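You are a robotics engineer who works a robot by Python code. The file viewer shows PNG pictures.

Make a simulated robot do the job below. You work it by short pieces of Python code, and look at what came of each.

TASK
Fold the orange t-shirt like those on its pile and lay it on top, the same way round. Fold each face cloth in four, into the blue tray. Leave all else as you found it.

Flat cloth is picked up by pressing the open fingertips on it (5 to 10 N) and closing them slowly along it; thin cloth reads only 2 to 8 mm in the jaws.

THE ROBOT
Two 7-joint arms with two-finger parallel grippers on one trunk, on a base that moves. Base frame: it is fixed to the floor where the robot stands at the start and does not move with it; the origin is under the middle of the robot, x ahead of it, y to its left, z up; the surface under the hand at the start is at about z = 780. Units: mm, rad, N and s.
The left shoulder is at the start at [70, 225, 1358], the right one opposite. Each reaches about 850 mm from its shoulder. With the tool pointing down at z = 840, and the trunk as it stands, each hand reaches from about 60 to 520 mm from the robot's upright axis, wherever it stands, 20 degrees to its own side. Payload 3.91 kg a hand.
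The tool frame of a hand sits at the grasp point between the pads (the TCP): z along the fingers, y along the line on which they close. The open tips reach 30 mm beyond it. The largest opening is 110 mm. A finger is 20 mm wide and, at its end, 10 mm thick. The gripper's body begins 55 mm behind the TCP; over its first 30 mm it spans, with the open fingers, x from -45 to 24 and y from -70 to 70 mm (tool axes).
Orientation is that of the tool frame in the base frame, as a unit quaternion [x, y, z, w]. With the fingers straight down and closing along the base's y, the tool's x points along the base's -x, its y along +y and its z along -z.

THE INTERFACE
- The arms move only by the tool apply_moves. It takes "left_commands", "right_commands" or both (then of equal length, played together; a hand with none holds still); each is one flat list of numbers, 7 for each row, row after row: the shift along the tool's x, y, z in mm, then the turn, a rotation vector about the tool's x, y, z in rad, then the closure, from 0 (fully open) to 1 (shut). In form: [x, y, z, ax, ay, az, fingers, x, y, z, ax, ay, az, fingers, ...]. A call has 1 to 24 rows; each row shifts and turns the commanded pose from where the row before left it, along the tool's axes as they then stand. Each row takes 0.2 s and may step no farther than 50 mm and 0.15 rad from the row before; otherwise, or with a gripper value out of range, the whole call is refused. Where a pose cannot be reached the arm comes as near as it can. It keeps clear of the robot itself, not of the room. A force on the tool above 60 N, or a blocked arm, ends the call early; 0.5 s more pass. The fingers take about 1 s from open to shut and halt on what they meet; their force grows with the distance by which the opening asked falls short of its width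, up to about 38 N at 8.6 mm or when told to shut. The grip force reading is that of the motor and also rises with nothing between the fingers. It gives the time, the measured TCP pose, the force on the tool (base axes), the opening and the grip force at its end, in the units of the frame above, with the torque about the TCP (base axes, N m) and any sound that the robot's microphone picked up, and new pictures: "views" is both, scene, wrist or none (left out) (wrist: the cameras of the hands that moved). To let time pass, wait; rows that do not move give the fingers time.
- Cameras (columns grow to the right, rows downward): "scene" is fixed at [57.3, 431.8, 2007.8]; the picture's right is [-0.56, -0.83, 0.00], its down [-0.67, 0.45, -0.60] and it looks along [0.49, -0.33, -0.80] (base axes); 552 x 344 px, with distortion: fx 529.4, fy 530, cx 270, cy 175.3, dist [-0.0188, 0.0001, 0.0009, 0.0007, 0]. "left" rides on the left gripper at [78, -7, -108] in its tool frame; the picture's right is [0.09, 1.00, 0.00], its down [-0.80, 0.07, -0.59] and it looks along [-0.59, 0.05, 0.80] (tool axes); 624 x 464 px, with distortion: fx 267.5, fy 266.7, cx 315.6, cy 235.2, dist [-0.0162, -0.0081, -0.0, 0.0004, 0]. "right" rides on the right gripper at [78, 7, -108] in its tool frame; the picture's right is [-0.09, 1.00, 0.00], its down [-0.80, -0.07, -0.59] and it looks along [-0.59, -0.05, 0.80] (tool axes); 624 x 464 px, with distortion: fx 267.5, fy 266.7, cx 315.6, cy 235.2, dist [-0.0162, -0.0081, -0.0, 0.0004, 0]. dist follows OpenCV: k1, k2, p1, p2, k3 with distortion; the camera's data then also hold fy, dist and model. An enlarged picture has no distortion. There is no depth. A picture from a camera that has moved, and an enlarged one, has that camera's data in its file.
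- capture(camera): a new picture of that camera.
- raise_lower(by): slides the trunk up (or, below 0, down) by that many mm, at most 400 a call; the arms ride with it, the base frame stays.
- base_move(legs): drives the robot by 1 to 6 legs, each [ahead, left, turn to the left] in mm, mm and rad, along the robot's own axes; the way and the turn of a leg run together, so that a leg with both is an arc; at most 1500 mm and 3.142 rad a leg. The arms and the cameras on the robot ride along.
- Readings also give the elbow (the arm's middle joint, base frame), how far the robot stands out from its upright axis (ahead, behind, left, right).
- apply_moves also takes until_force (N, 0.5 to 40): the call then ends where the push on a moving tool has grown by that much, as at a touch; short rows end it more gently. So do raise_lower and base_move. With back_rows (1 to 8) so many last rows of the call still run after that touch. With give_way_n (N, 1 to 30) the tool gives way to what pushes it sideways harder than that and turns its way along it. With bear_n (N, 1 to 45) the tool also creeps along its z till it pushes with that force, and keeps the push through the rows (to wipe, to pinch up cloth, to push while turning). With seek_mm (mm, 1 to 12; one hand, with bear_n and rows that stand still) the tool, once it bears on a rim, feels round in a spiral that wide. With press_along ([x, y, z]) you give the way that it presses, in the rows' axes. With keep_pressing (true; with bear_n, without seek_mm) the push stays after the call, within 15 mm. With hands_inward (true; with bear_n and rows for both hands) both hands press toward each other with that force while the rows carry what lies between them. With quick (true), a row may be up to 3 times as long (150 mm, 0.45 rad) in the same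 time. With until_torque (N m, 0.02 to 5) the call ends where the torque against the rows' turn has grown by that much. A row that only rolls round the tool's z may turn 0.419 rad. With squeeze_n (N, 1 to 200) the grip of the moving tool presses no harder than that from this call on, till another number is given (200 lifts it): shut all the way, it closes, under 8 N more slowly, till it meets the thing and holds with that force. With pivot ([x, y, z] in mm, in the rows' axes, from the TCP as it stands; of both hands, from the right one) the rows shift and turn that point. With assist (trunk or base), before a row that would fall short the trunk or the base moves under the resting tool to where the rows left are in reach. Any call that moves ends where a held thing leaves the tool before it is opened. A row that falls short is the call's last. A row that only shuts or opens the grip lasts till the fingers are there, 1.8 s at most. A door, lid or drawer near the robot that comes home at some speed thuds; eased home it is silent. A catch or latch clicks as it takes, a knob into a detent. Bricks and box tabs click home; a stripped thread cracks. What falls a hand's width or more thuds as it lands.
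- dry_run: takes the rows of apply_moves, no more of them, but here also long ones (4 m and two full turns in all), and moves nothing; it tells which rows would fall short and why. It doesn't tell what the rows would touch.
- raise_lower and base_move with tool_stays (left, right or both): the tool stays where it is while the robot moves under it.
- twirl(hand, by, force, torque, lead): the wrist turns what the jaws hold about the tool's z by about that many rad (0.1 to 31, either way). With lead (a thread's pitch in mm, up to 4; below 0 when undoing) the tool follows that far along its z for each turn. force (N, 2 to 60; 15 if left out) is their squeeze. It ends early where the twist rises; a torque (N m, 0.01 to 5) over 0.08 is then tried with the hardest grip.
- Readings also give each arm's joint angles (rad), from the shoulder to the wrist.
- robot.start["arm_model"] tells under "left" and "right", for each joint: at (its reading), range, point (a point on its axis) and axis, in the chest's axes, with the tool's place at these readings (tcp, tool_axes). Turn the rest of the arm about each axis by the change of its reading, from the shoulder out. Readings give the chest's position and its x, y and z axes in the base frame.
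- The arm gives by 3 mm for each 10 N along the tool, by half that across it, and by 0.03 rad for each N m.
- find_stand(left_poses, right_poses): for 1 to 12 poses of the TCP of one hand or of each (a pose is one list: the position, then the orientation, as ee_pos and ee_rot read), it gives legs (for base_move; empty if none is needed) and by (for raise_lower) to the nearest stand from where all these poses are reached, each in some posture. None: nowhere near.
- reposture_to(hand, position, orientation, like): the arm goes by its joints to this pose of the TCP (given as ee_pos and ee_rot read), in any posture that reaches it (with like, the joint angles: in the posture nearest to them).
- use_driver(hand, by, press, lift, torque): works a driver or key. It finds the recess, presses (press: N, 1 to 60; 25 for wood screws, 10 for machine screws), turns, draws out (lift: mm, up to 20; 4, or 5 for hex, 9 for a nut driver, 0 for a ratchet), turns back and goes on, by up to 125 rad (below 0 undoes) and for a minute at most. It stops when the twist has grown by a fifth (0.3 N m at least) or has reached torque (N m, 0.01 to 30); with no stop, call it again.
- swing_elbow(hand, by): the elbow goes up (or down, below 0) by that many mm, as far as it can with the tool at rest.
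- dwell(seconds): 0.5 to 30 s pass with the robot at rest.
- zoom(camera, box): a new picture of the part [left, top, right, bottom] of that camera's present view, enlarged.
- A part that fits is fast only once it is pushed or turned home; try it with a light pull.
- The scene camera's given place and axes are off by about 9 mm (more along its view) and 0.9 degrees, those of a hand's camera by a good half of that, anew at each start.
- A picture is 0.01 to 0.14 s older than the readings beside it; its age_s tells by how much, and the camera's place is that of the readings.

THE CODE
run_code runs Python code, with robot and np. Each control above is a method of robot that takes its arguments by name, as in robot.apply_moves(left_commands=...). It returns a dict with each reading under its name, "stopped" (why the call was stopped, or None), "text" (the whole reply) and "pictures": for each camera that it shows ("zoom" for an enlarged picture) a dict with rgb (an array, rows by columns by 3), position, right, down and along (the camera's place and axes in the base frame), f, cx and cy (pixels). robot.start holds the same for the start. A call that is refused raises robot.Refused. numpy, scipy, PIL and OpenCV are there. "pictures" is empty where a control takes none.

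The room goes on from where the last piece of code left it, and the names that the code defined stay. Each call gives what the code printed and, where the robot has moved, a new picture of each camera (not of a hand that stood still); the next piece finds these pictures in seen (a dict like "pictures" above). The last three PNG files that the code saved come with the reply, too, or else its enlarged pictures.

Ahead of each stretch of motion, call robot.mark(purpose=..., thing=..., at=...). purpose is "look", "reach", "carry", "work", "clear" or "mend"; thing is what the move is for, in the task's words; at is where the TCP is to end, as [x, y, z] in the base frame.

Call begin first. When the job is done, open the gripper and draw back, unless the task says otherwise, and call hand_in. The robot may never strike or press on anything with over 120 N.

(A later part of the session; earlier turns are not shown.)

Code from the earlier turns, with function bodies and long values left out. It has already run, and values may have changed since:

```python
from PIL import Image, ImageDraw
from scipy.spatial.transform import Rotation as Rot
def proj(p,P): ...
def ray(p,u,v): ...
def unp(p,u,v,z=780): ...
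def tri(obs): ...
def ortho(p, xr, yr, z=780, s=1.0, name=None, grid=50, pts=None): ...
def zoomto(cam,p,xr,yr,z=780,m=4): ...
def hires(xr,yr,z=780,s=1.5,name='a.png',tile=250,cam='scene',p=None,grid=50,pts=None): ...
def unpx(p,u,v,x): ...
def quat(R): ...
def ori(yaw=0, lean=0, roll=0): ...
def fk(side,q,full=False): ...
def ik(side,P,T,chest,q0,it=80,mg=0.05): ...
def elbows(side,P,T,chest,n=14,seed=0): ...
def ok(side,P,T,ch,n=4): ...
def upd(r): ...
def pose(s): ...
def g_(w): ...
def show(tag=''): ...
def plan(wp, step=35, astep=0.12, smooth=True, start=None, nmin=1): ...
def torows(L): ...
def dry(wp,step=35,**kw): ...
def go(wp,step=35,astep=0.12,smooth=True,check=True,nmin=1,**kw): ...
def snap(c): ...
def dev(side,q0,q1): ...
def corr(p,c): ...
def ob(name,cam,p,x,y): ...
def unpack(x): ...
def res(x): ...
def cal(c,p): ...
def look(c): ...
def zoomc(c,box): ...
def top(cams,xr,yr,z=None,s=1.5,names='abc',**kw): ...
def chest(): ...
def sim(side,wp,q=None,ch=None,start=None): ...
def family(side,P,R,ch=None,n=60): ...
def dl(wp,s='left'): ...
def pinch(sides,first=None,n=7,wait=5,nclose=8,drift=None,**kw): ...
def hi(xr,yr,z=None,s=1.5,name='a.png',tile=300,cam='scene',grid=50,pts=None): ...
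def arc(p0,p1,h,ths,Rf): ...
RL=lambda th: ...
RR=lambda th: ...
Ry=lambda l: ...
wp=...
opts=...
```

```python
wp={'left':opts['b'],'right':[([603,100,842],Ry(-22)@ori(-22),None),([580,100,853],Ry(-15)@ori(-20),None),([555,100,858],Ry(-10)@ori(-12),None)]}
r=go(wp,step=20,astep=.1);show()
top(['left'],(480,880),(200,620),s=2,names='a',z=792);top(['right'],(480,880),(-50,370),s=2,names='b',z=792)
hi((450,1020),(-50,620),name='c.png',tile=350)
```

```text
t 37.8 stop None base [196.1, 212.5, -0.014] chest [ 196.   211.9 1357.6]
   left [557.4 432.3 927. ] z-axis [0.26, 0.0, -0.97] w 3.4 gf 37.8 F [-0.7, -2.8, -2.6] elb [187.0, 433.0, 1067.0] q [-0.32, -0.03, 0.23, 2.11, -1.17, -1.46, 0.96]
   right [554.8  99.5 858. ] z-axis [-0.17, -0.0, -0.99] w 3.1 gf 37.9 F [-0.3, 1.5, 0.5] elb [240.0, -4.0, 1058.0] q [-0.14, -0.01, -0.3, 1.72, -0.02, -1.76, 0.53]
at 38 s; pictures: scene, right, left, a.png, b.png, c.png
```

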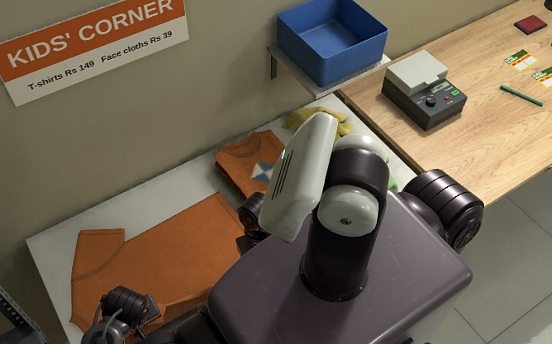

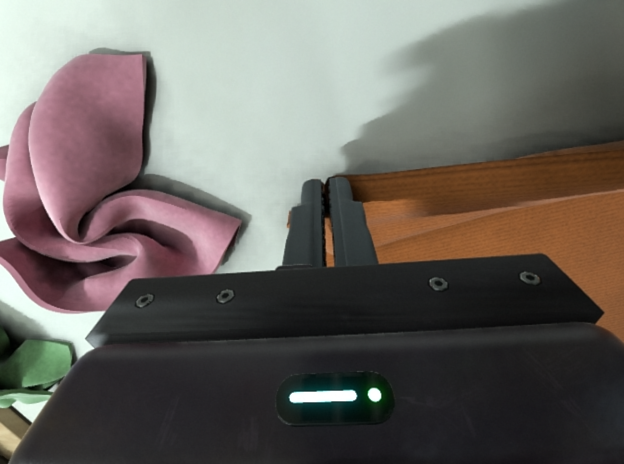

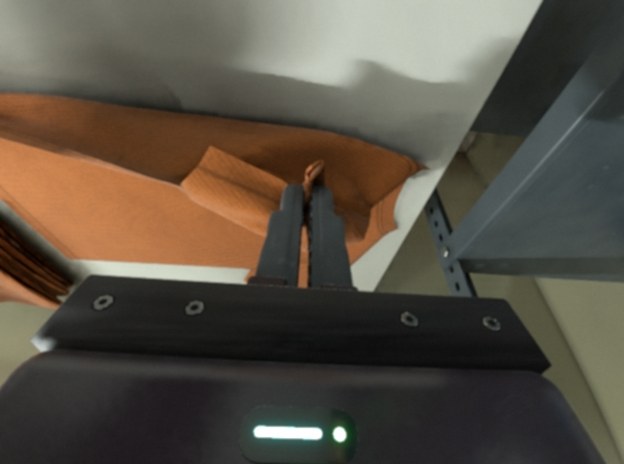

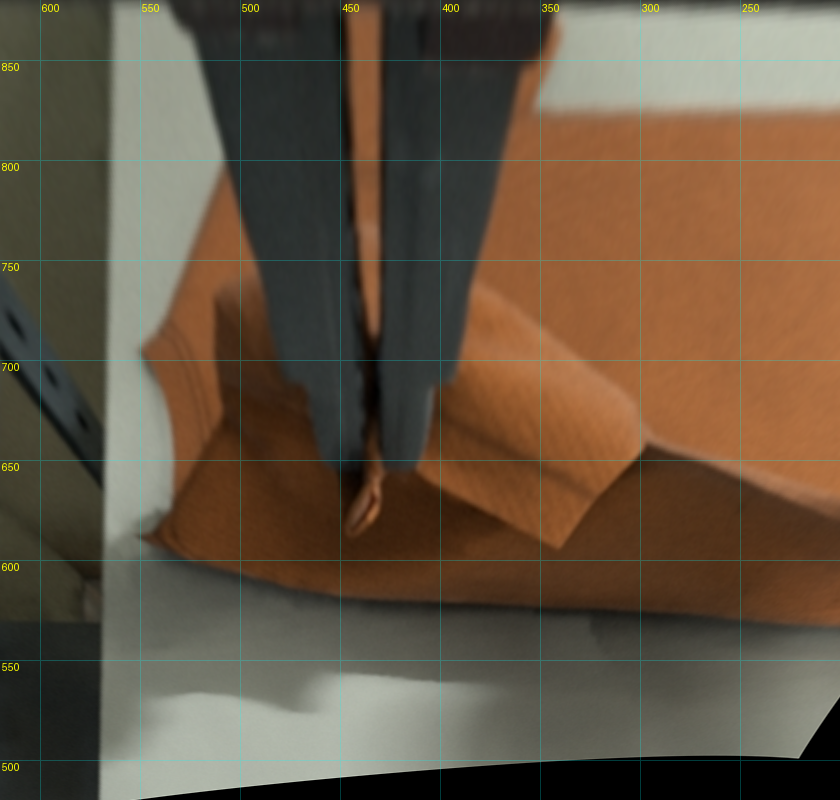

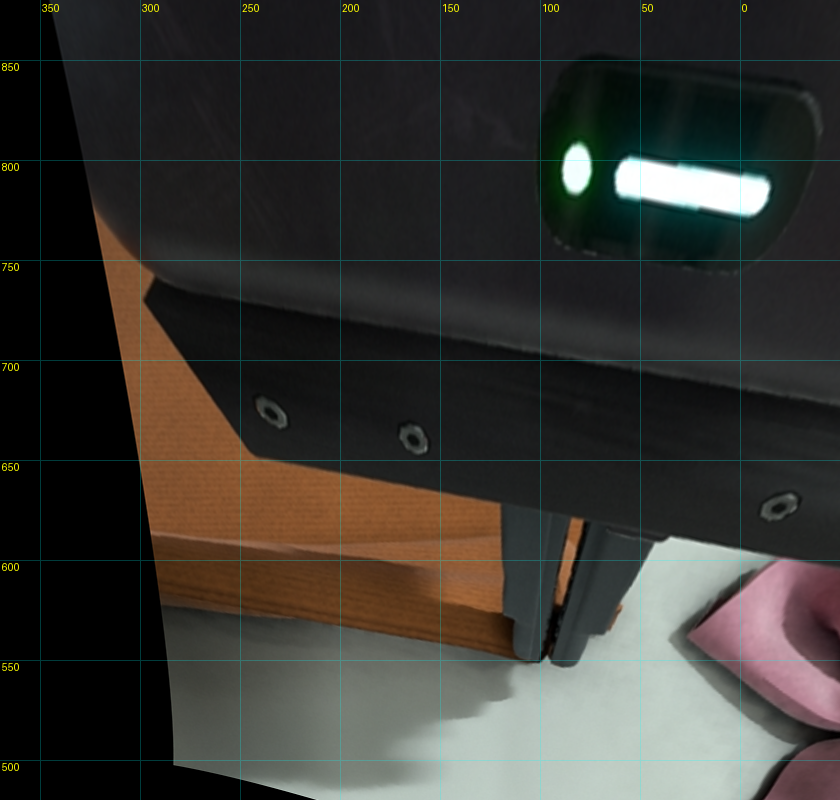

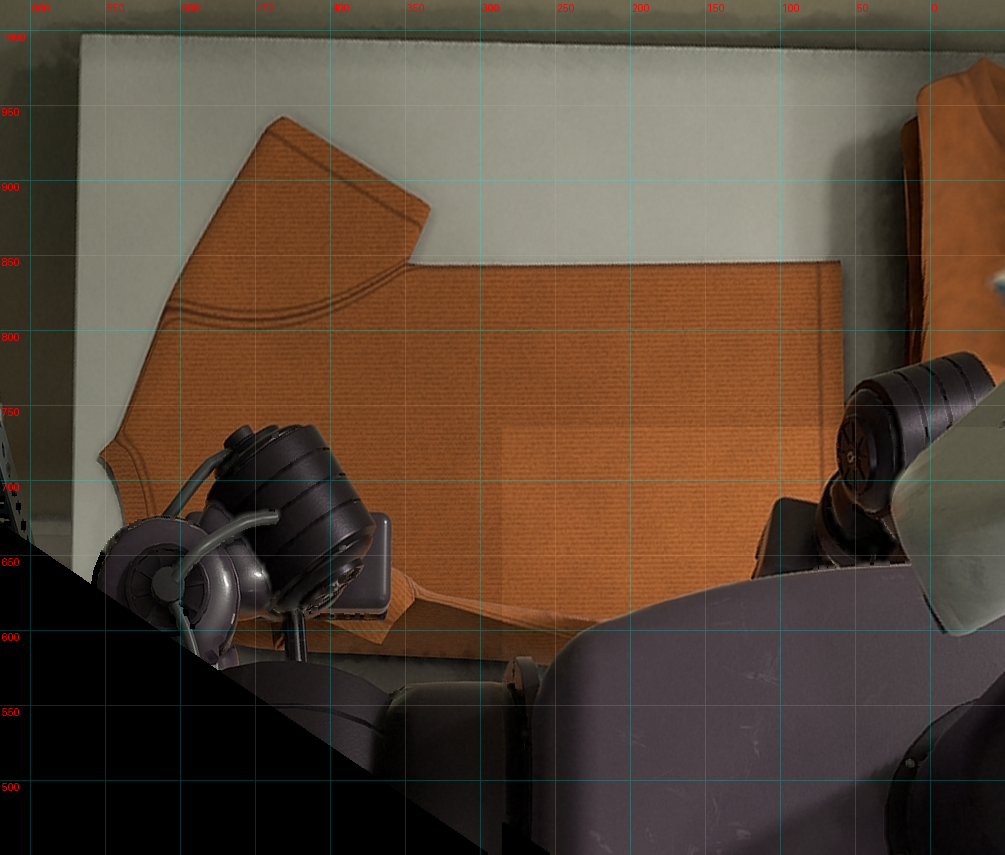

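```python
wp={'left':[([585,437,885],ori(0,5),None),([615,438,850],ori(0,-10),None),([635,438,832],ori(0,-20),None)],'right':[([563,101,850],Ry(-15)@ori(-15),None),([575,102,840],Ry(-20)@ori(-15),None),([585,102,832],Ry(-24)@ori(-15),None)]}
robot.mark(purpose='work',thing='orange t-shirt, fold near side in',at=[635,438,832])
r=go(wp,step=18,astep=.1);show()
top(['left'],(480,880),(200,620),s=2,names='a',z=790);top(['right'],(480,880),(-50,370),s=2,names='b',z=790)
hi((450,1020),(-50,620),name='c.png',tile=350)
```

```text
t 40.6 stop None base [196.1, 212.5, -0.014] chest [ 197.5  211.9 1358.4]
   left [634.6 437.9 831.9] z-axis [-0.34, -0.0, -0.94] w 3.4 gf 38.0 F [-0.2, -1.9, 0.3] elb [374.0, 419.0, 1079.0] q [0.31, -0.08, 0.34, 1.11, -1.04, -1.88, 0.8]
   right [585.3 102.8 831.6] z-axis [-0.41, -0.0, -0.91] w 3.1 gf 37.6 F [-0.8, -0.4, 0.9] elb [312.0, 24.0, 1065.0] q [0.1, -0.12, -0.2, 1.34, -0.01, -1.87, 0.49]
at 41 s; pictures: scene, right, left, a.png, b.png, c.png
```

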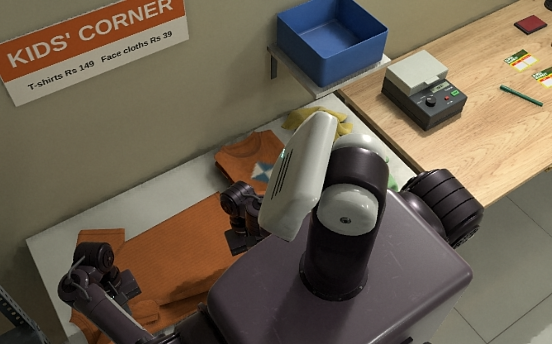

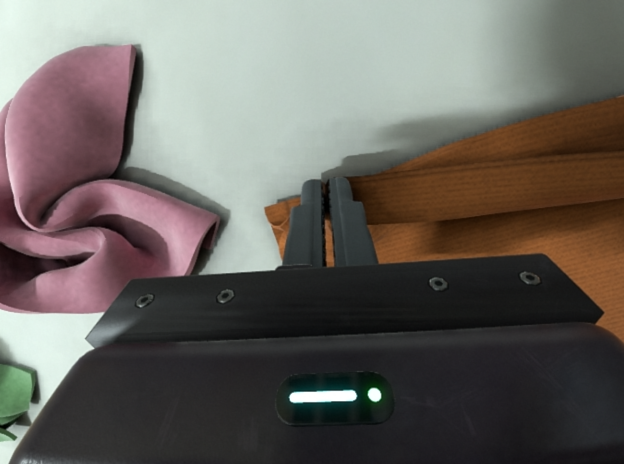

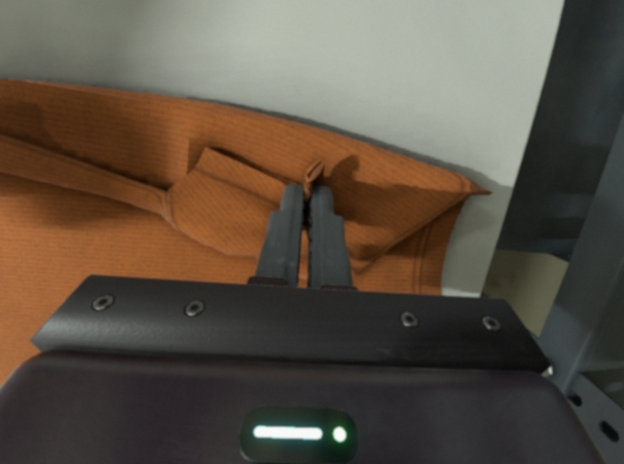

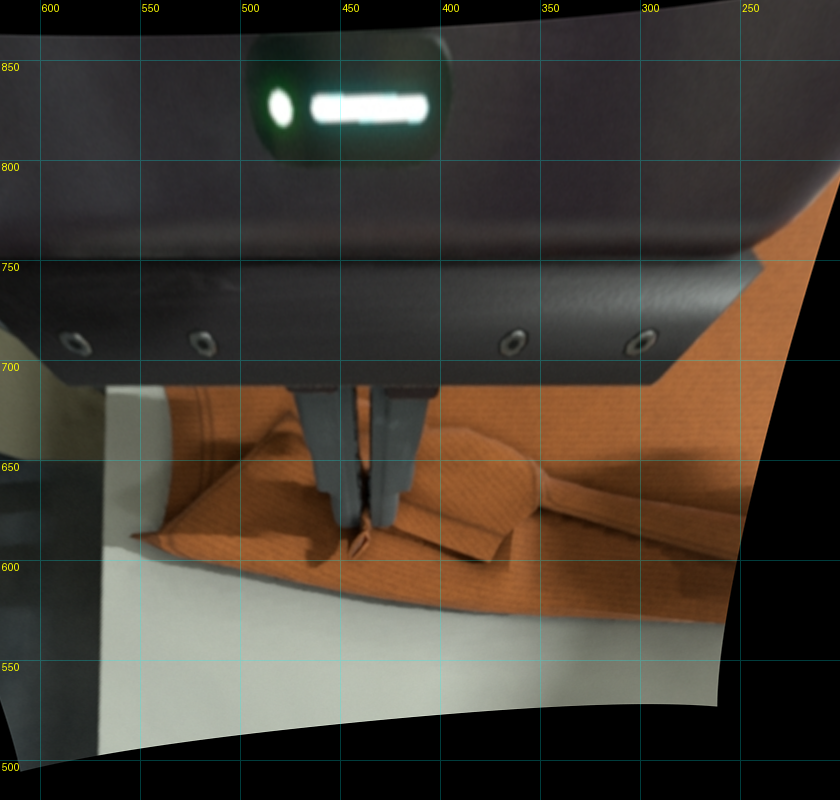

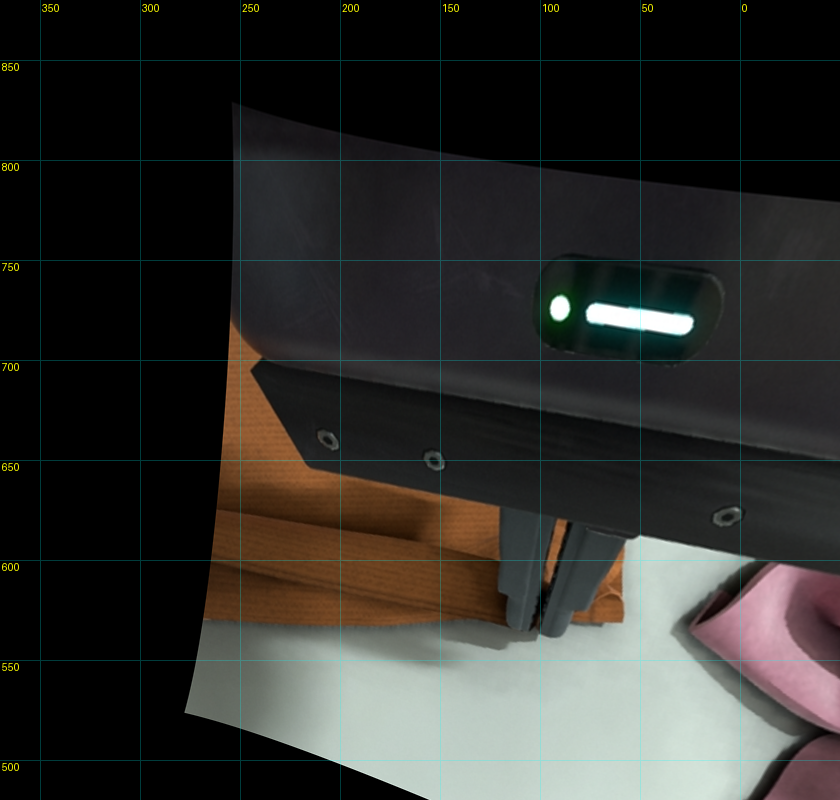

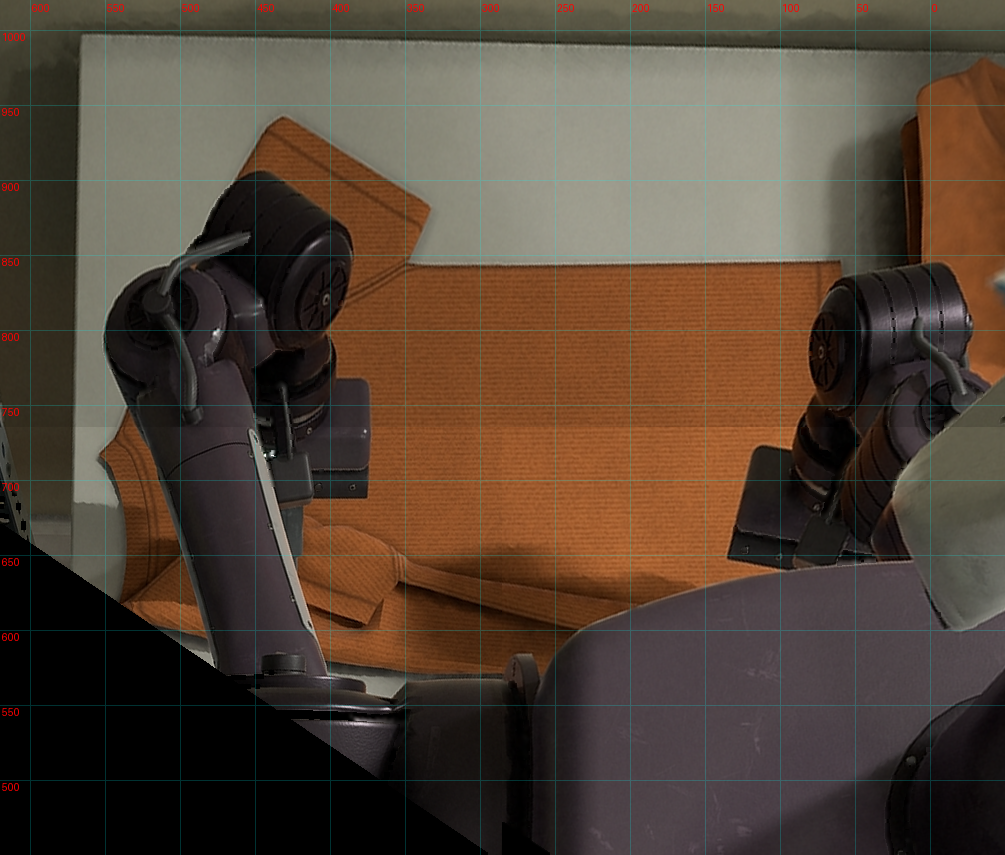

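```python
robot.mark(purpose='clear',thing='orange t-shirt',at=[700,440,900])
wp={'left':[([645,446,838],ori(0,-20),8),([660,448,840],ori(0,-17),40),([690,446,850],ori(0,-8),44),([705,440,905],ori(0,12),44)],
'right':[([592,106,836],Ry(-24)@ori(-15),8),([602,106,838],Ry(-20)@ori(-15),40),([630,104,846],Ry(-10)@ori(-12),44),([655,100,905],Ry(5)@ori(-10),44)]}
r=go(wp,step=12,astep=.08);show()
hi((450,1020),(-50,620),name='c.png',tile=350)
top(['left'],(480,880),(200,620),s=2,names='a',z=788);top(['right'],(480,880),(-50,370),s=2,names='b',z=788)
```

```text
t 43.6 stop None base [196.1, 212.5, -0.014] chest [ 197.2  211.9 1358.3]
   left [705.3 440.2 905. ] z-axis [0.2, 0.01, -0.98] w 43.7 gf 0.0 F [-0.6, -2.8, -0.8] elb [344.1, 476.1, 1071.0] q [0.2, 0.13, 0.09, 1.51, -1.17, -1.44, 1.08]
   right [654.4  99.7 905.5] z-axis [0.08, 0.0, -1.0] w 43.4 gf 0.1 F [-0.6, 0.5, 1.0] elb [294.0, -11.0, 1060.0] q [0.04, 0.01, -0.31, 1.69, -0.03, -1.64, 0.51]
at 44 s; pictures: scene, right, left, c.png, a.png, b.png
```

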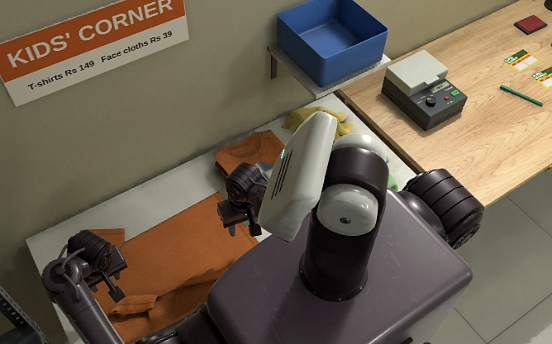

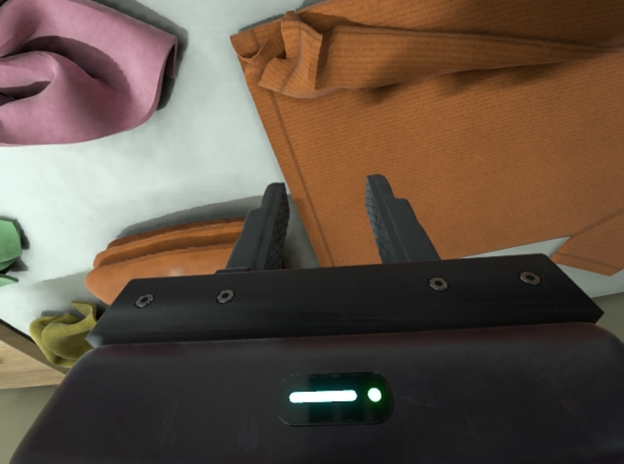

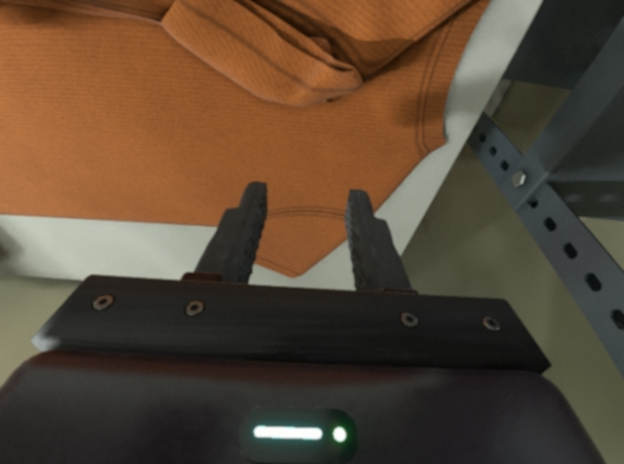

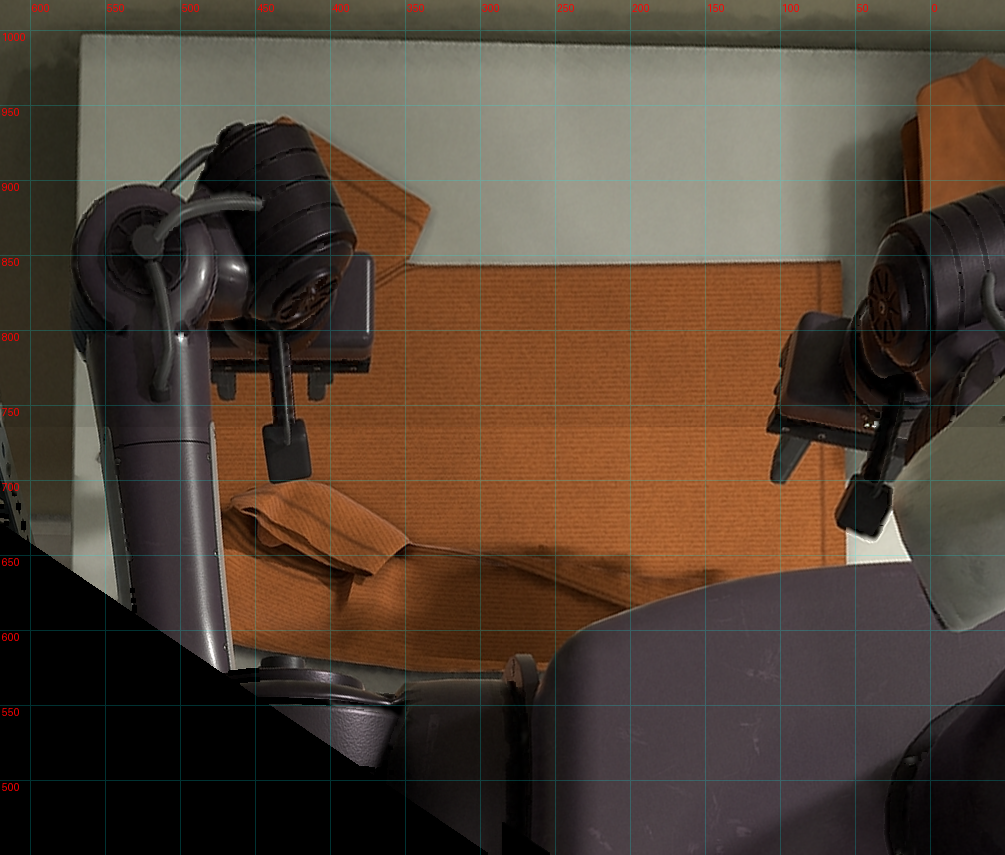

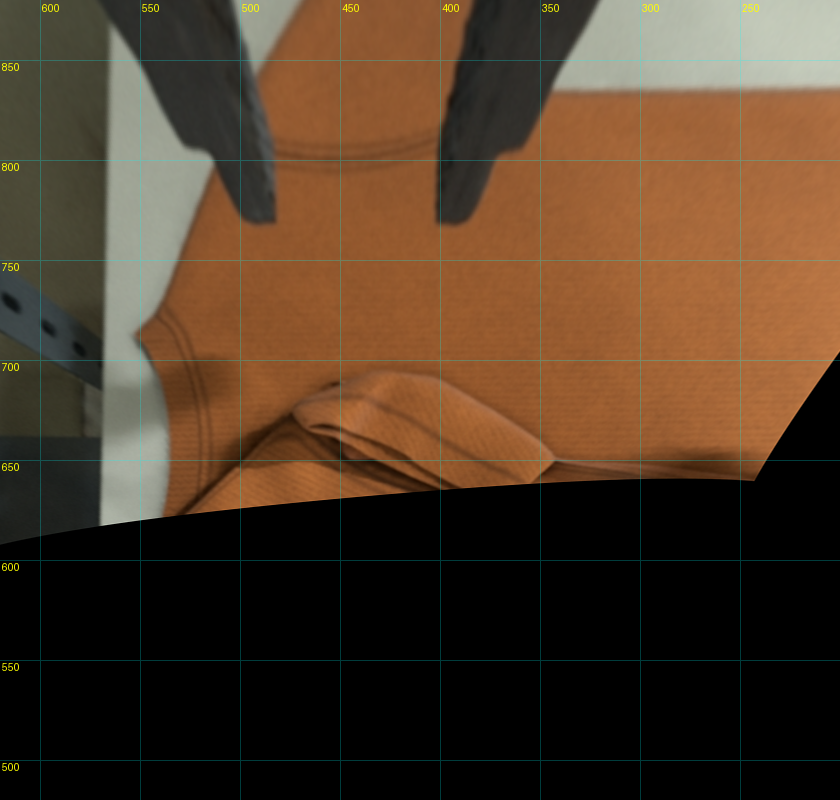

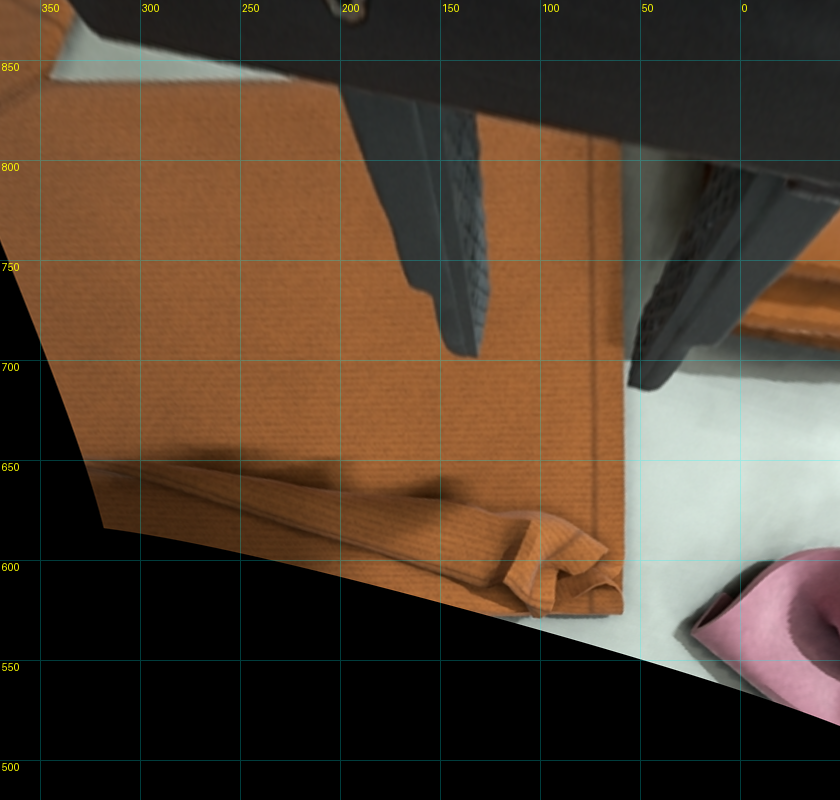

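```python
def big(z,name,k=1.6): Image.fromarray(z['rgb']).resize((int(z['rgb'].shape[1]*k),int(z['rgb'].shape[0]*k)),Image.BICUBIC).save(name)
ZA=zoomc('right',[215,0,395,130]);big(ZA,'a.png')
ZB=zoomc('left',[150,0,400,150]);big(ZB,'b.png')
ZC=zoomc('scene',[95,265,195,344]);big(ZC,'c.png')
```

```text
at 44 s; pictures: a.png, b.png, c.png
```

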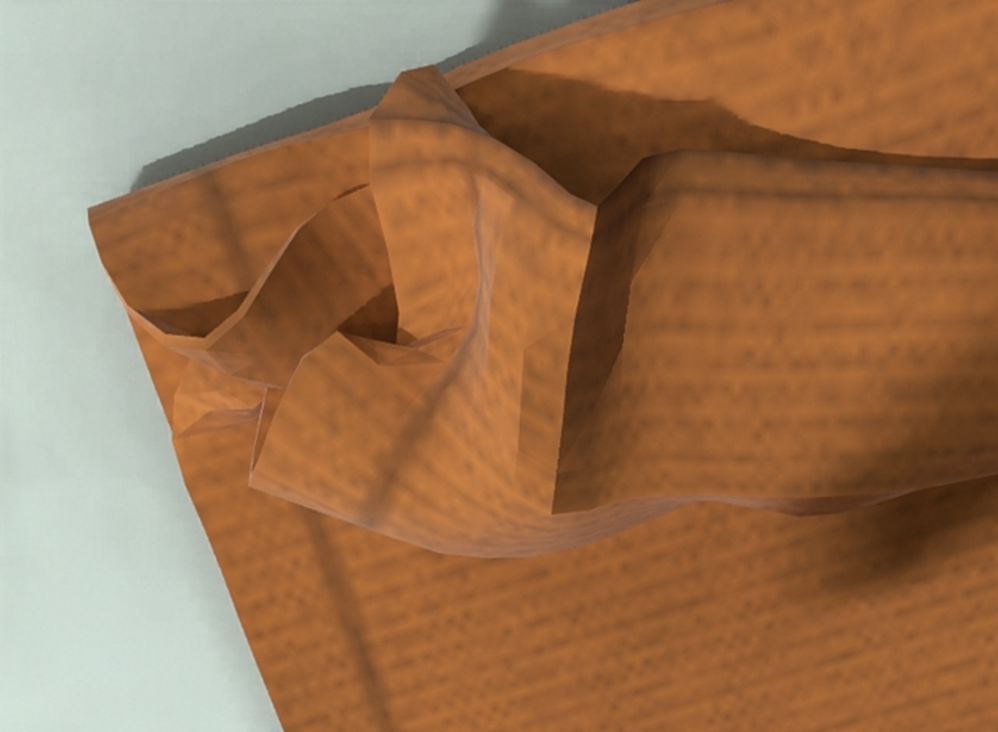

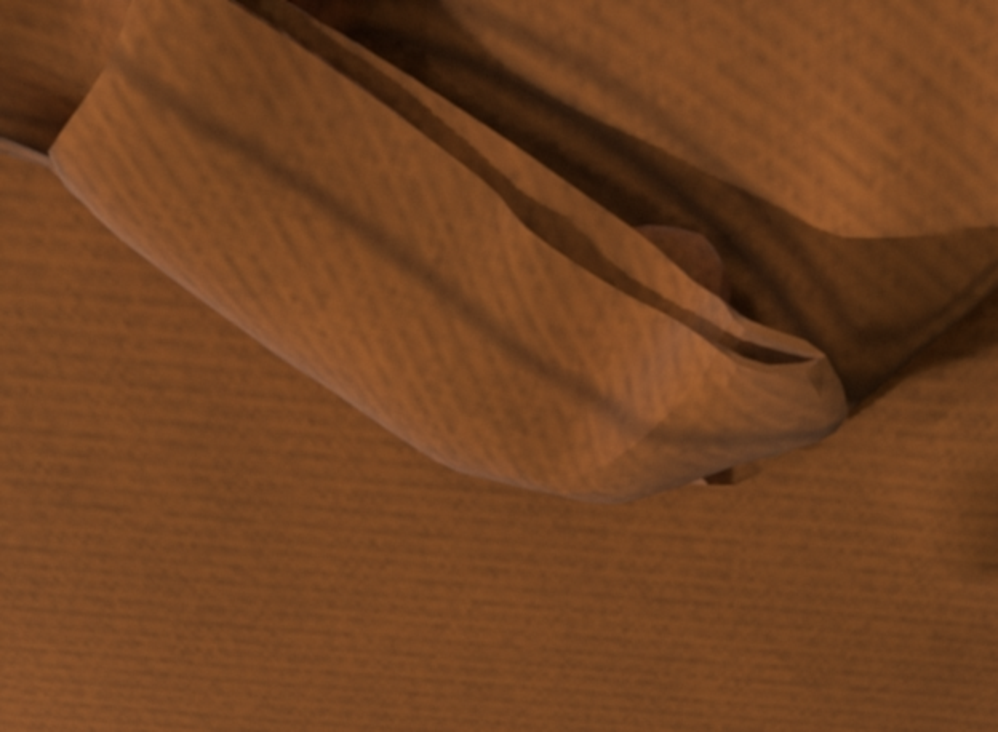

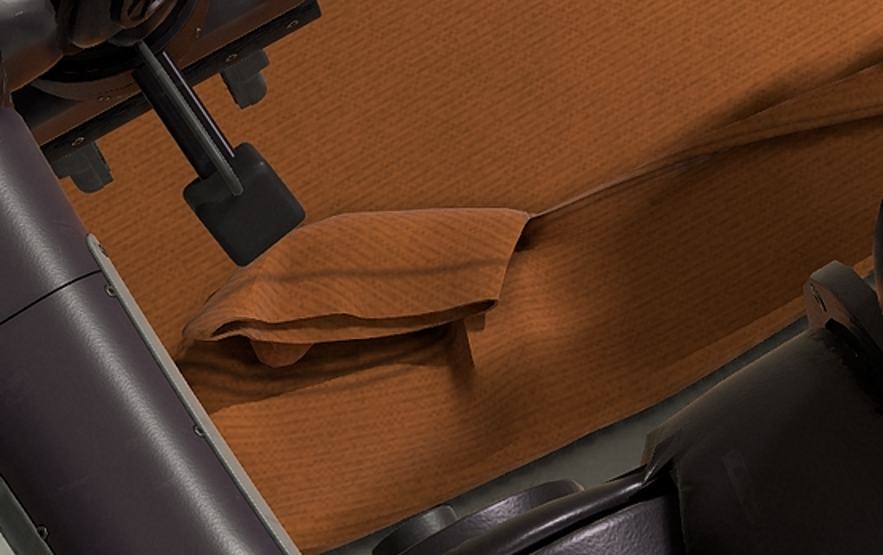

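```python
print('sleeve top tip',tri([(ZB,820/1.6,357/1.6),(ZC,212/1.6,330/1.6)]))
print('armpit',tri([(ZB,50/1.6,157/1.6),(ZC,531/1.6,215/1.6)]))
print('mid edge',tri([(ZB,510/1.6,205/1.6),(ZC,330/1.6,312/1.6)]))
print('lump',tri([(ZB,690/1.6,230/1.6),(ZC,280/1.6,365/1.6)]))
for z in (800,815,825): print(z,unp(ZC,497/1.6,302/1.6,z),[unp(ZA,u/1.6,v/1.6,z) for u,v in ((420,68),(595,205),(250,485),(997,160))])
for el,q in family('left',[600,410,826],ori(0,0),n=40): print(el,np.round(q,2).tolist())
```

```text
sleeve top tip [647.9 456.9 850.9]
armpit [648.4 348.3 800.8]
mid edge [640.3 420.1 833.2]
lump [647.6 442.8 801.9]
800 [627.7 371.8 800. ] [array([571.4, 102.8, 800. ]), array([588.1, 118.3, 800. ]), array([603.9,  68.7, 800. ]), array([596.4, 163.3, 800. ])]
815 [620.6 372.6 815. ] [array([571.6, 103.6, 815. ]), array([587.1, 118. , 815. ]), array([601.8,  72. , 815. ]), array([594.8, 159.8, 815. ])]
825 [615.9 373.  825. ] [array([571.7, 104.1, 825. ]), array([586.4, 117.8, 825. ]), array([600.3,  74.2, 825. ]), array([593.7, 157.4, 825. ])]
[ 307.4  336.1 1078.3] [0.08, -0.34, 0.09, 1.45, 1.39, -1.22, -1.44]
[ 287.5  382.8 1063.8] [0.01, -0.17, -0.12, 1.48, 1.25, -1.4, -1.13]
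[ 266.1  411.4 1059.3] [-0.06, -0.07, -0.18, 1.56, 0.91, -1.48, -0.74]
[ 256.2  420.6 1058.8] [-0.09, -0.04, -0.17, 1.6, 0.69, -1.49, -0.52]
[ 248.7  427.3 1058.9] [-0.12, -0.02, -0.14, 1.62, 0.46, -1.5, -0.32]
[ 244.6  431.7 1059. ] [-0.13, -0.0, -0.11, 1.64, 0.25, -1.51, -0.14]
[ 243.1  435.7 1059.1] [-0.14, 0.01, -0.07, 1.64, 0.02, -1.51, 0.06]
[ 245.1  439.8 1059. ] [-0.13, 0.02, -0.03, 1.64, -0.24, -1.51, 0.28]
[ 252.3  445.3 1058.8] [-0.11, 0.03, 0.01, 1.61, -0.53, -1.5, 0.53]
[ 273.5  460.1 1059.7] [-0.04, 0.08, 0.03, 1.55, -0.98, -1.47, 0.95]
at 44 s; pictures: none, as the robot has not moved
```

```python
robot.mark(purpose='mend',thing='orange t-shirt, curled sleeve and hem corner',at=[745,415,826])
wp={'left':[([610,420,915],ori(0,14),50),([585,415,880],ori(0,10),50),([592,413,836],ori(0,5),50),([650,415,832],ori(0,0),50),([700,418,827],ori(0,0),50),([755,420,826],ori(0,0),50),([775,425,890],ori(0,14),50)],
'right':[([580,104,895],ori(-12,5),24),([548,108,870],ori(-12,0),24),([550,110,834],ori(-12,0),24),([590,106,831],ori(-12,0),24),([625,100,827],ori(-12,0),24),([665,94,825],ori(-12,0),24),([690,96,890],ori(-12,5),30)]}
r=go(wp,step=18,astep=.1);show()
hi((450,1020),(-50,620),name='c.png',tile=350)
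top(['right'],(480,880),(-50,370),s=2,names='b',z=788)
```

```text
t 49.6 stop None base [196.1, 212.5, -0.014] chest [ 198.3  212.1 1358.3]
   left [775.2 425.2 890.4] z-axis [0.25, -0.0, -0.97] w 49.9 gf 0.0 F [-1.1, -2.9, 0.6] elb [392.0, 497.0, 1093.0] q [0.38, 0.22, -0.13, 1.26, -0.85, -1.26, 0.94]
   right [690.5  96.9 889.9] z-axis [0.09, -0.02, -1.0] w 28.6 gf 0.1 F [-1.2, 0.1, 0.5] elb [326.0, -9.0, 1065.0] q [0.15, 0.0, -0.31, 1.53, -0.0, -1.59, 0.52]
at 50 s; pictures: scene, right, left, c.png, b.png
```

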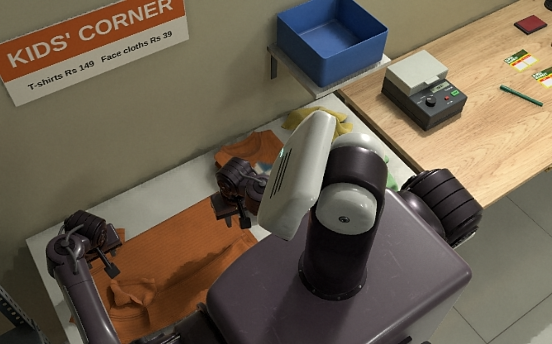

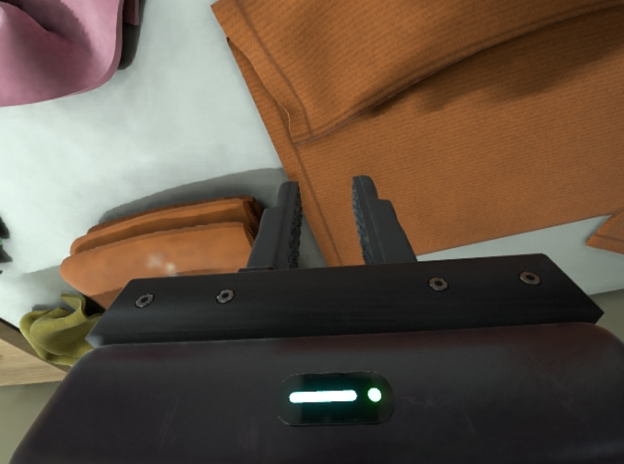

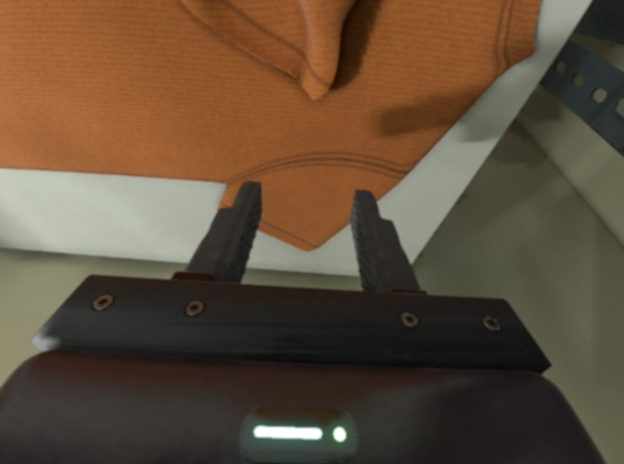

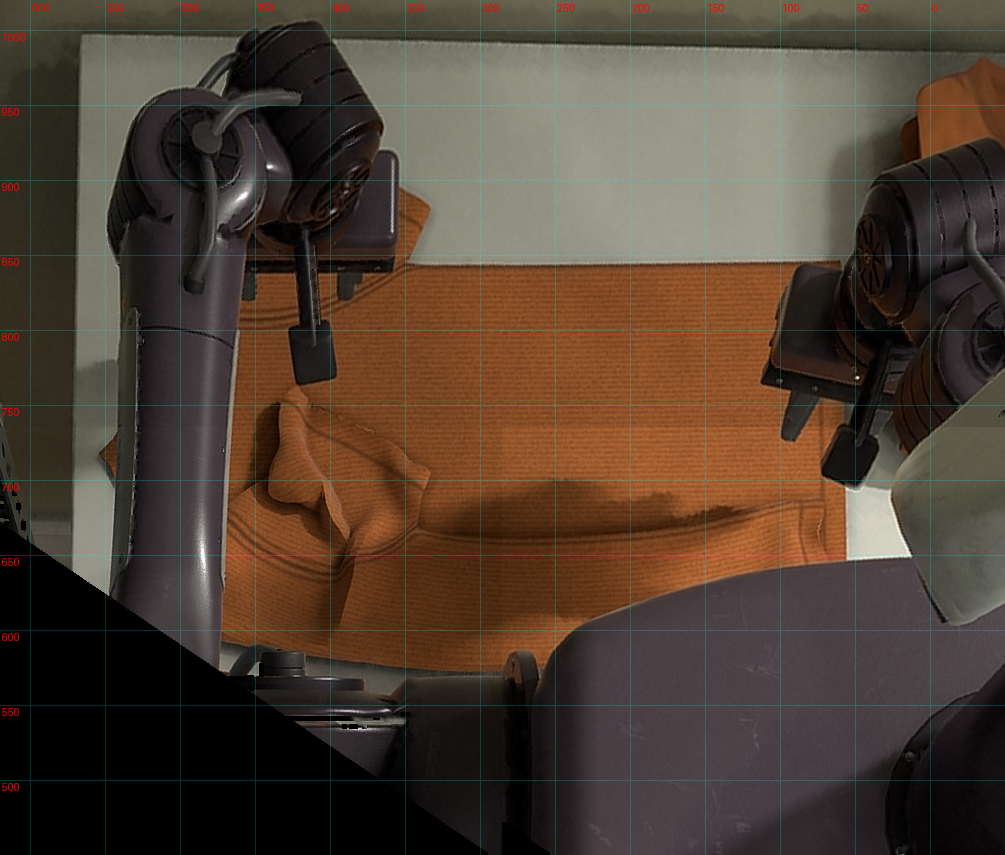

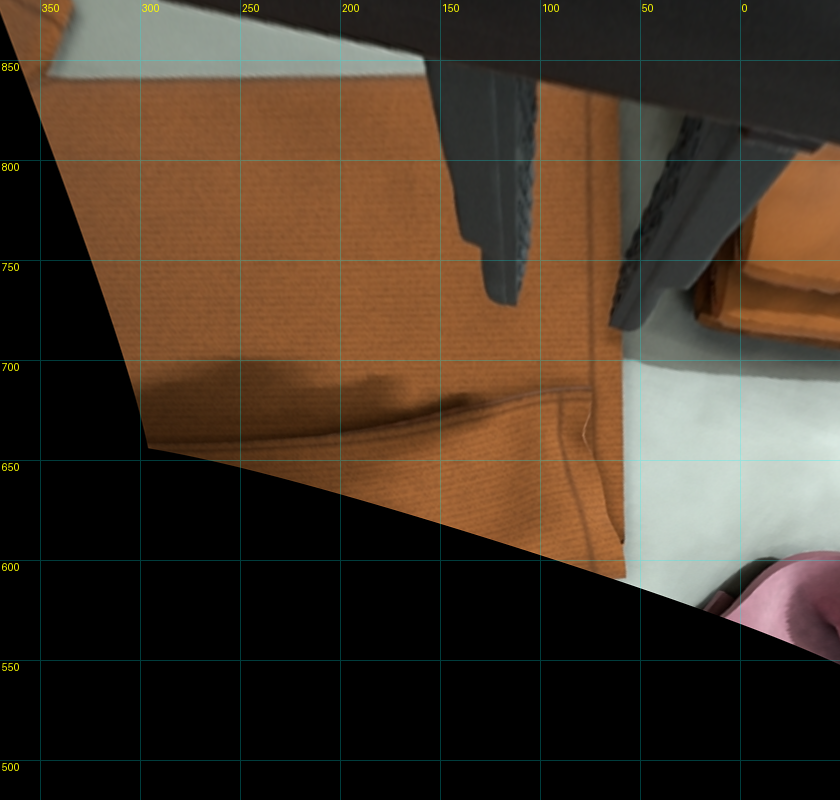

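```python
def tipw(tip,R,w=None): return (np.array(tip,float)-30*R[:,2],R,w)
def farpath(side,x0,y0,x1,y1,h,z1,yaw,lean1,ths=(15,35,55,75,95,115,135,155,180)):
    out=[]
    for th in ths:
        u=(1-np.cos(np.radians(th)))/2
        out.append(tipw([x0+(x1-x0)*u,y0+(y1-y0)*u,783+(z1-783)*u+h*np.sin(np.radians(th))],Ry(np.interp(th,[0,60,180],[0,5,lean1]))@ori(yaw)))
    return out
for bx,cz in ((300,1358),(300,1300),(325,1358),(325,1320)):
    print('---',bx,cz)
    d=np.array([bx-196,0,0])
    for s,wp in (('left',[([905,428,870],ori(80),32),([908,428,812],ori(90),32)]+farpath('left',890,428,662,432,85,808,90,35)),('right',[([820,75,870],ori(-80),28),([822,73,812],ori(-90),28)]+farpath('right',807,73,738,73,28,805,-90,35))):
        p,R=pose(s);o=sim(s,wp,ch=[bx+2,212,cz],start={s:(p+d,R,0)})
        print(s,'maxerr',round(max(a[2] for a in o)))
        for p,q,e,el in o[::max(1,len(o)//4)]+[o[-1]]: print('   ',p,np.round(q,2).tolist(),round(e),el)
```

```text
--- 300 1358
left maxerr 0
    [879.2 425.2 890.4] [0.39, 0.21, -0.14, 1.24, -0.84, -1.25, 0.93] 0 [ 500.1  495.9 1095.4]
    [902.5 427.9 876.4] [0.54, 0.04, -0.04, 0.96, -0.3, -1.46, 1.47] 0 [ 541.3  446.7 1112.9]
    [871.6 428.3 858.9] [0.4, 0.01, -0.01, 1.1, -0.1, -1.46, 1.68] 0 [ 505.4  437.  1091. ]
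    [739.7 430.5 909.3] [-0.2, 0.01, 0.01, 1.91, -0.12, -1.43, 1.7] 0 [ 328.4  439.6 1060.9]
    [644.8 432.  832.6] [-0.67, 0.15, -0.1, 1.95, 0.07, -0.67, 1.71] 0 [ 201.   478.6 1113.1]
right maxerr 0
    [794.5  96.9 889.9] [0.16, 0.0, -0.32, 1.52, -0.0, -1.59, 0.53] 0 [ 434.8   -9.7 1064.6]
    [813.4  80.8 883.1] [0.24, -0.03, -0.3, 1.39, 0.3, -1.6, 0.91] 0 [ 459.4    0.1 1071.6]
    [821.2  73.8 844.5] [0.3, -0.11, -0.23, 1.19, 0.52, -1.49, 1.2] 0 [ 475.2   22.5 1079.3]
    [781.5  73.  845.8] [0.08, -0.09, -0.27, 1.45, 0.62, -1.4, 1.23] 0 [ 413.6   17.1 1062.4]
    [720.8  73.  829.6] [-0.41, -0.18, -0.18, 1.75, 0.33, -0.71, 1.29] 0 [ 268.7   41.7 1080.2]
--- 300 1300
left maxerr 0
    [879.2 425.2 890.4] [0.41, 0.1, 0.06, 1.35, -1.04, -1.47, 0.97] 0 [ 507.3  464.6 1035.6]
    [902.5 427.9 876.4] [0.54, 0.02, 0.04, 1.11, -0.44, -1.63, 1.57] 0 [ 541.3  441.2 1054.7]
    [871.6 428.3 858.9] [0.4, -0.0, 0.04, 1.27, -0.26, -1.63, 1.8] 0 [ 505.   435.  1032.8]
    [739.7 430.5 909.3] [-0.16, -0.05, 0.08, 2.04, -0.33, -1.6, 1.81] 0 [ 341.5  421.3 1001.6]
    [644.8 432.  832.6] [-0.7, 0.38, -0.18, 2.14, 0.12, -0.81, 1.9] 0 [ 203.8  542.2 1073.6]
right maxerr 0
    [794.5  96.9 889.9] [0.18, -0.0, -0.31, 1.65, -0.01, -1.75, 0.52] 0 [ 441.2   -7.7 1008.2]
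    [813.4  80.8 883.1] [0.26, 0.0, -0.33, 1.53, 0.28, -1.77, 0.95] 0 [ 466.3   -9.4 1015.6]
    [821.2  73.8 844.5] [0.3, -0.04, -0.31, 1.37, 0.5, -1.68, 1.27] 0 [ 475.8    2.7 1019.5]
    [781.5  73.  845.8] [0.11, 0.02, -0.38, 1.61, 0.61, -1.59, 1.34] 0 [ 420.2  -14.6 1003.7]
    [720.8  73.  829.6] [-0.41, -0.0, -0.34, 1.93, 0.47, -0.89, 1.37] 0 [ 268.5   -7.1 1016.5]
--- 325 1358
left maxerr 0
    [904.2 425.2 890.4] [0.39, 0.21, -0.14, 1.24, -0.84, -1.25, 0.93] 0 [ 525.1  495.9 1095.4]
    [904.7 427.9 876.4] [0.45, 0.04, -0.02, 1.09, -0.33, -1.5, 1.5] 0 [ 542.5  446.7 1097.8]
    [871.6 428.3 858.9] [0.31, 0.01, -0.0, 1.23, -0.14, -1.5, 1.71] 0 [ 504.5  437.8 1079.3]
    [739.7 430.5 909.3] [-0.29, 0.02, 0.01, 1.99, -0.17, -1.42, 1.74] 0 [ 328.5  441.2 1065.3]
    [644.8 432.  832.6] [-0.74, 0.21, -0.13, 1.99, 0.1, -0.63, 1.74] 0 [ 209.8  493.8 1128.4]
right maxerr 0
    [819.5  96.9 889.9] [0.16, 0.0, -0.32, 1.52, -0.0, -1.59, 0.53] 0 [ 459.8   -9.7 1064.6]
    [819.7  80.8 883.1] [0.18, -0.01, -0.32, 1.46, 0.3, -1.62, 0.92] 0 [ 467.3   -5.7 1066.5]
    [820.9  73.8 844.5] [0.21, -0.08, -0.26, 1.3, 0.53, -1.52, 1.22] 0 [ 475.4   14.9 1070.1]
    [781.5  73.  845.8] [0.01, -0.06, -0.31, 1.54, 0.63, -1.41, 1.25] 0 [ 415.1    8.4 1058.9]
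    [720.8  73.  829.6] [-0.49, -0.14, -0.22, 1.8, 0.34, -0.69, 1.33] 0 [ 272.1   29.8 1086.7]
--- 325 1320
left maxerr 0
    [904.2 425.2 890.4] [0.4, 0.15, -0.02, 1.31, -0.97, -1.39, 0.96] 0 [ 528.3  478.  1055.5]
    [904.7 427.9 876.4] [0.45, 0.02, 0.03, 1.19, -0.43, -1.61, 1.56] 0 [ 542.9  441.6 1059.9]
    [871.6 428.3 858.9] [0.31, -0.0, 0.03, 1.34, -0.25, -1.6, 1.78] 0 [ 504.4  435.4 1041.2]
    [739.7 430.5 909.3] [-0.26, -0.03, 0.06, 2.08, -0.3, -1.53, 1.8] 0 [ 335.3  428.5 1025.9]
    [644.8 432.  832.6] [-0.77, 0.35, -0.19, 2.12, 0.16, -0.72, 1.85] 0 [ 211.2  535.1 1104.1]
right maxerr 0
    [819.5  96.9 889.9] [0.17, -0.0, -0.31, 1.61, -0.0, -1.69, 0.52] 0 [ 463.1   -8.7 1027.4]
    [819.7  80.8 883.1] [0.2, 0.01, -0.34, 1.56, 0.29, -1.73, 0.95] 0 [ 471.6  -12.5 1029.5]
    [820.9  73.8 844.5] [0.21, -0.03, -0.32, 1.42, 0.52, -1.64, 1.27] 0 [ 476.     0.4 1031.1]
    [781.5  73.  845.8] [0.02, 0.02, -0.38, 1.65, 0.62, -1.54, 1.33] 0 [ 419.5  -14.8 1020.3]
    [720.8  73.  829.6] [-0.49, -0.01, -0.33, 1.93, 0.44, -0.81, 1.39] 0 [ 270.9   -5.2 1045.6]
at 50 s; pictures: none, as the robot has not moved
```

```python
robot.mark(purpose='reach',thing='orange t-shirt, far sleeve and hem',at=[908,428,826])
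r=upd(robot.base_move(legs=[[100,0,0]]));show()
hi((450,1020),(-50,620),name='c.png',tile=350)
FL=farpath('left',890,428,662,432,85,808,90,35);FR=farpath('right',807,73,738,73,28,805,-90,35)
wl=[([900,428,872],ori(75,3),32),([908,428,826],ori(90),32)];wr=[([818,76,872],ori(-75),28),([822,73,826],ori(-90),28)]
print(dry({'left':wl+FL,'right':wr+FR}))
r=go({'left':wl,'right':wr},step=25);show()
top(['left'],(700,1020),(280,600),s=2.5,names='a');top(['right'],(650,970),(-70,250),s=2.5,names='b')
```

```text
t 51.6 stop None base [291.8, 211.7, -0.003] chest [ 300.6  211.7 1358.3]
   left [877.4 424.7 890.5] z-axis [0.25, -0.0, -0.97] w 49.9 gf 0.0 F [-2.3, -2.0, -0.5] elb [494.0, 496.0, 1093.0] q [0.38, 0.22, -0.13, 1.26, -0.85, -1.26, 0.94]
   right [792.4  96.3 890.5] z-axis [0.09, -0.02, -1.0] w 28.6 gf 0.0 F [-0.8, 0.2, 1.3] elb [428.0, -9.0, 1065.0] q [0.15, 0.0, -0.31, 1.53, -0.0, -1.6, 0.52]
every row is in reach
 t 55.3 stop None base [291.8, 211.6, -0.003] chest [ 301.2  211.4 1358.3]
   left [908.7 428.1 825.7] z-axis [0.0, 0.0, -1.0] w 31.7 gf 0.1 F [-0.5, -1.9, -2.2] elb [560.0, 435.0, 1129.0] q [0.64, 0.0, -0.02, 0.68, -0.04, -1.31, 1.63]
   right [822.6  72.2 824.9] z-axis [-0.0, -0.0, -1.0] w 28.6 gf 0.1 F [-0.1, -1.5, 0.9] elb [475.0, 31.0, 1083.0] q [0.32, -0.14, -0.19, 1.11, 0.56, -1.42, 1.24]
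at 55 s; pictures: scene, right, left, c.png, a.png, b.png
```

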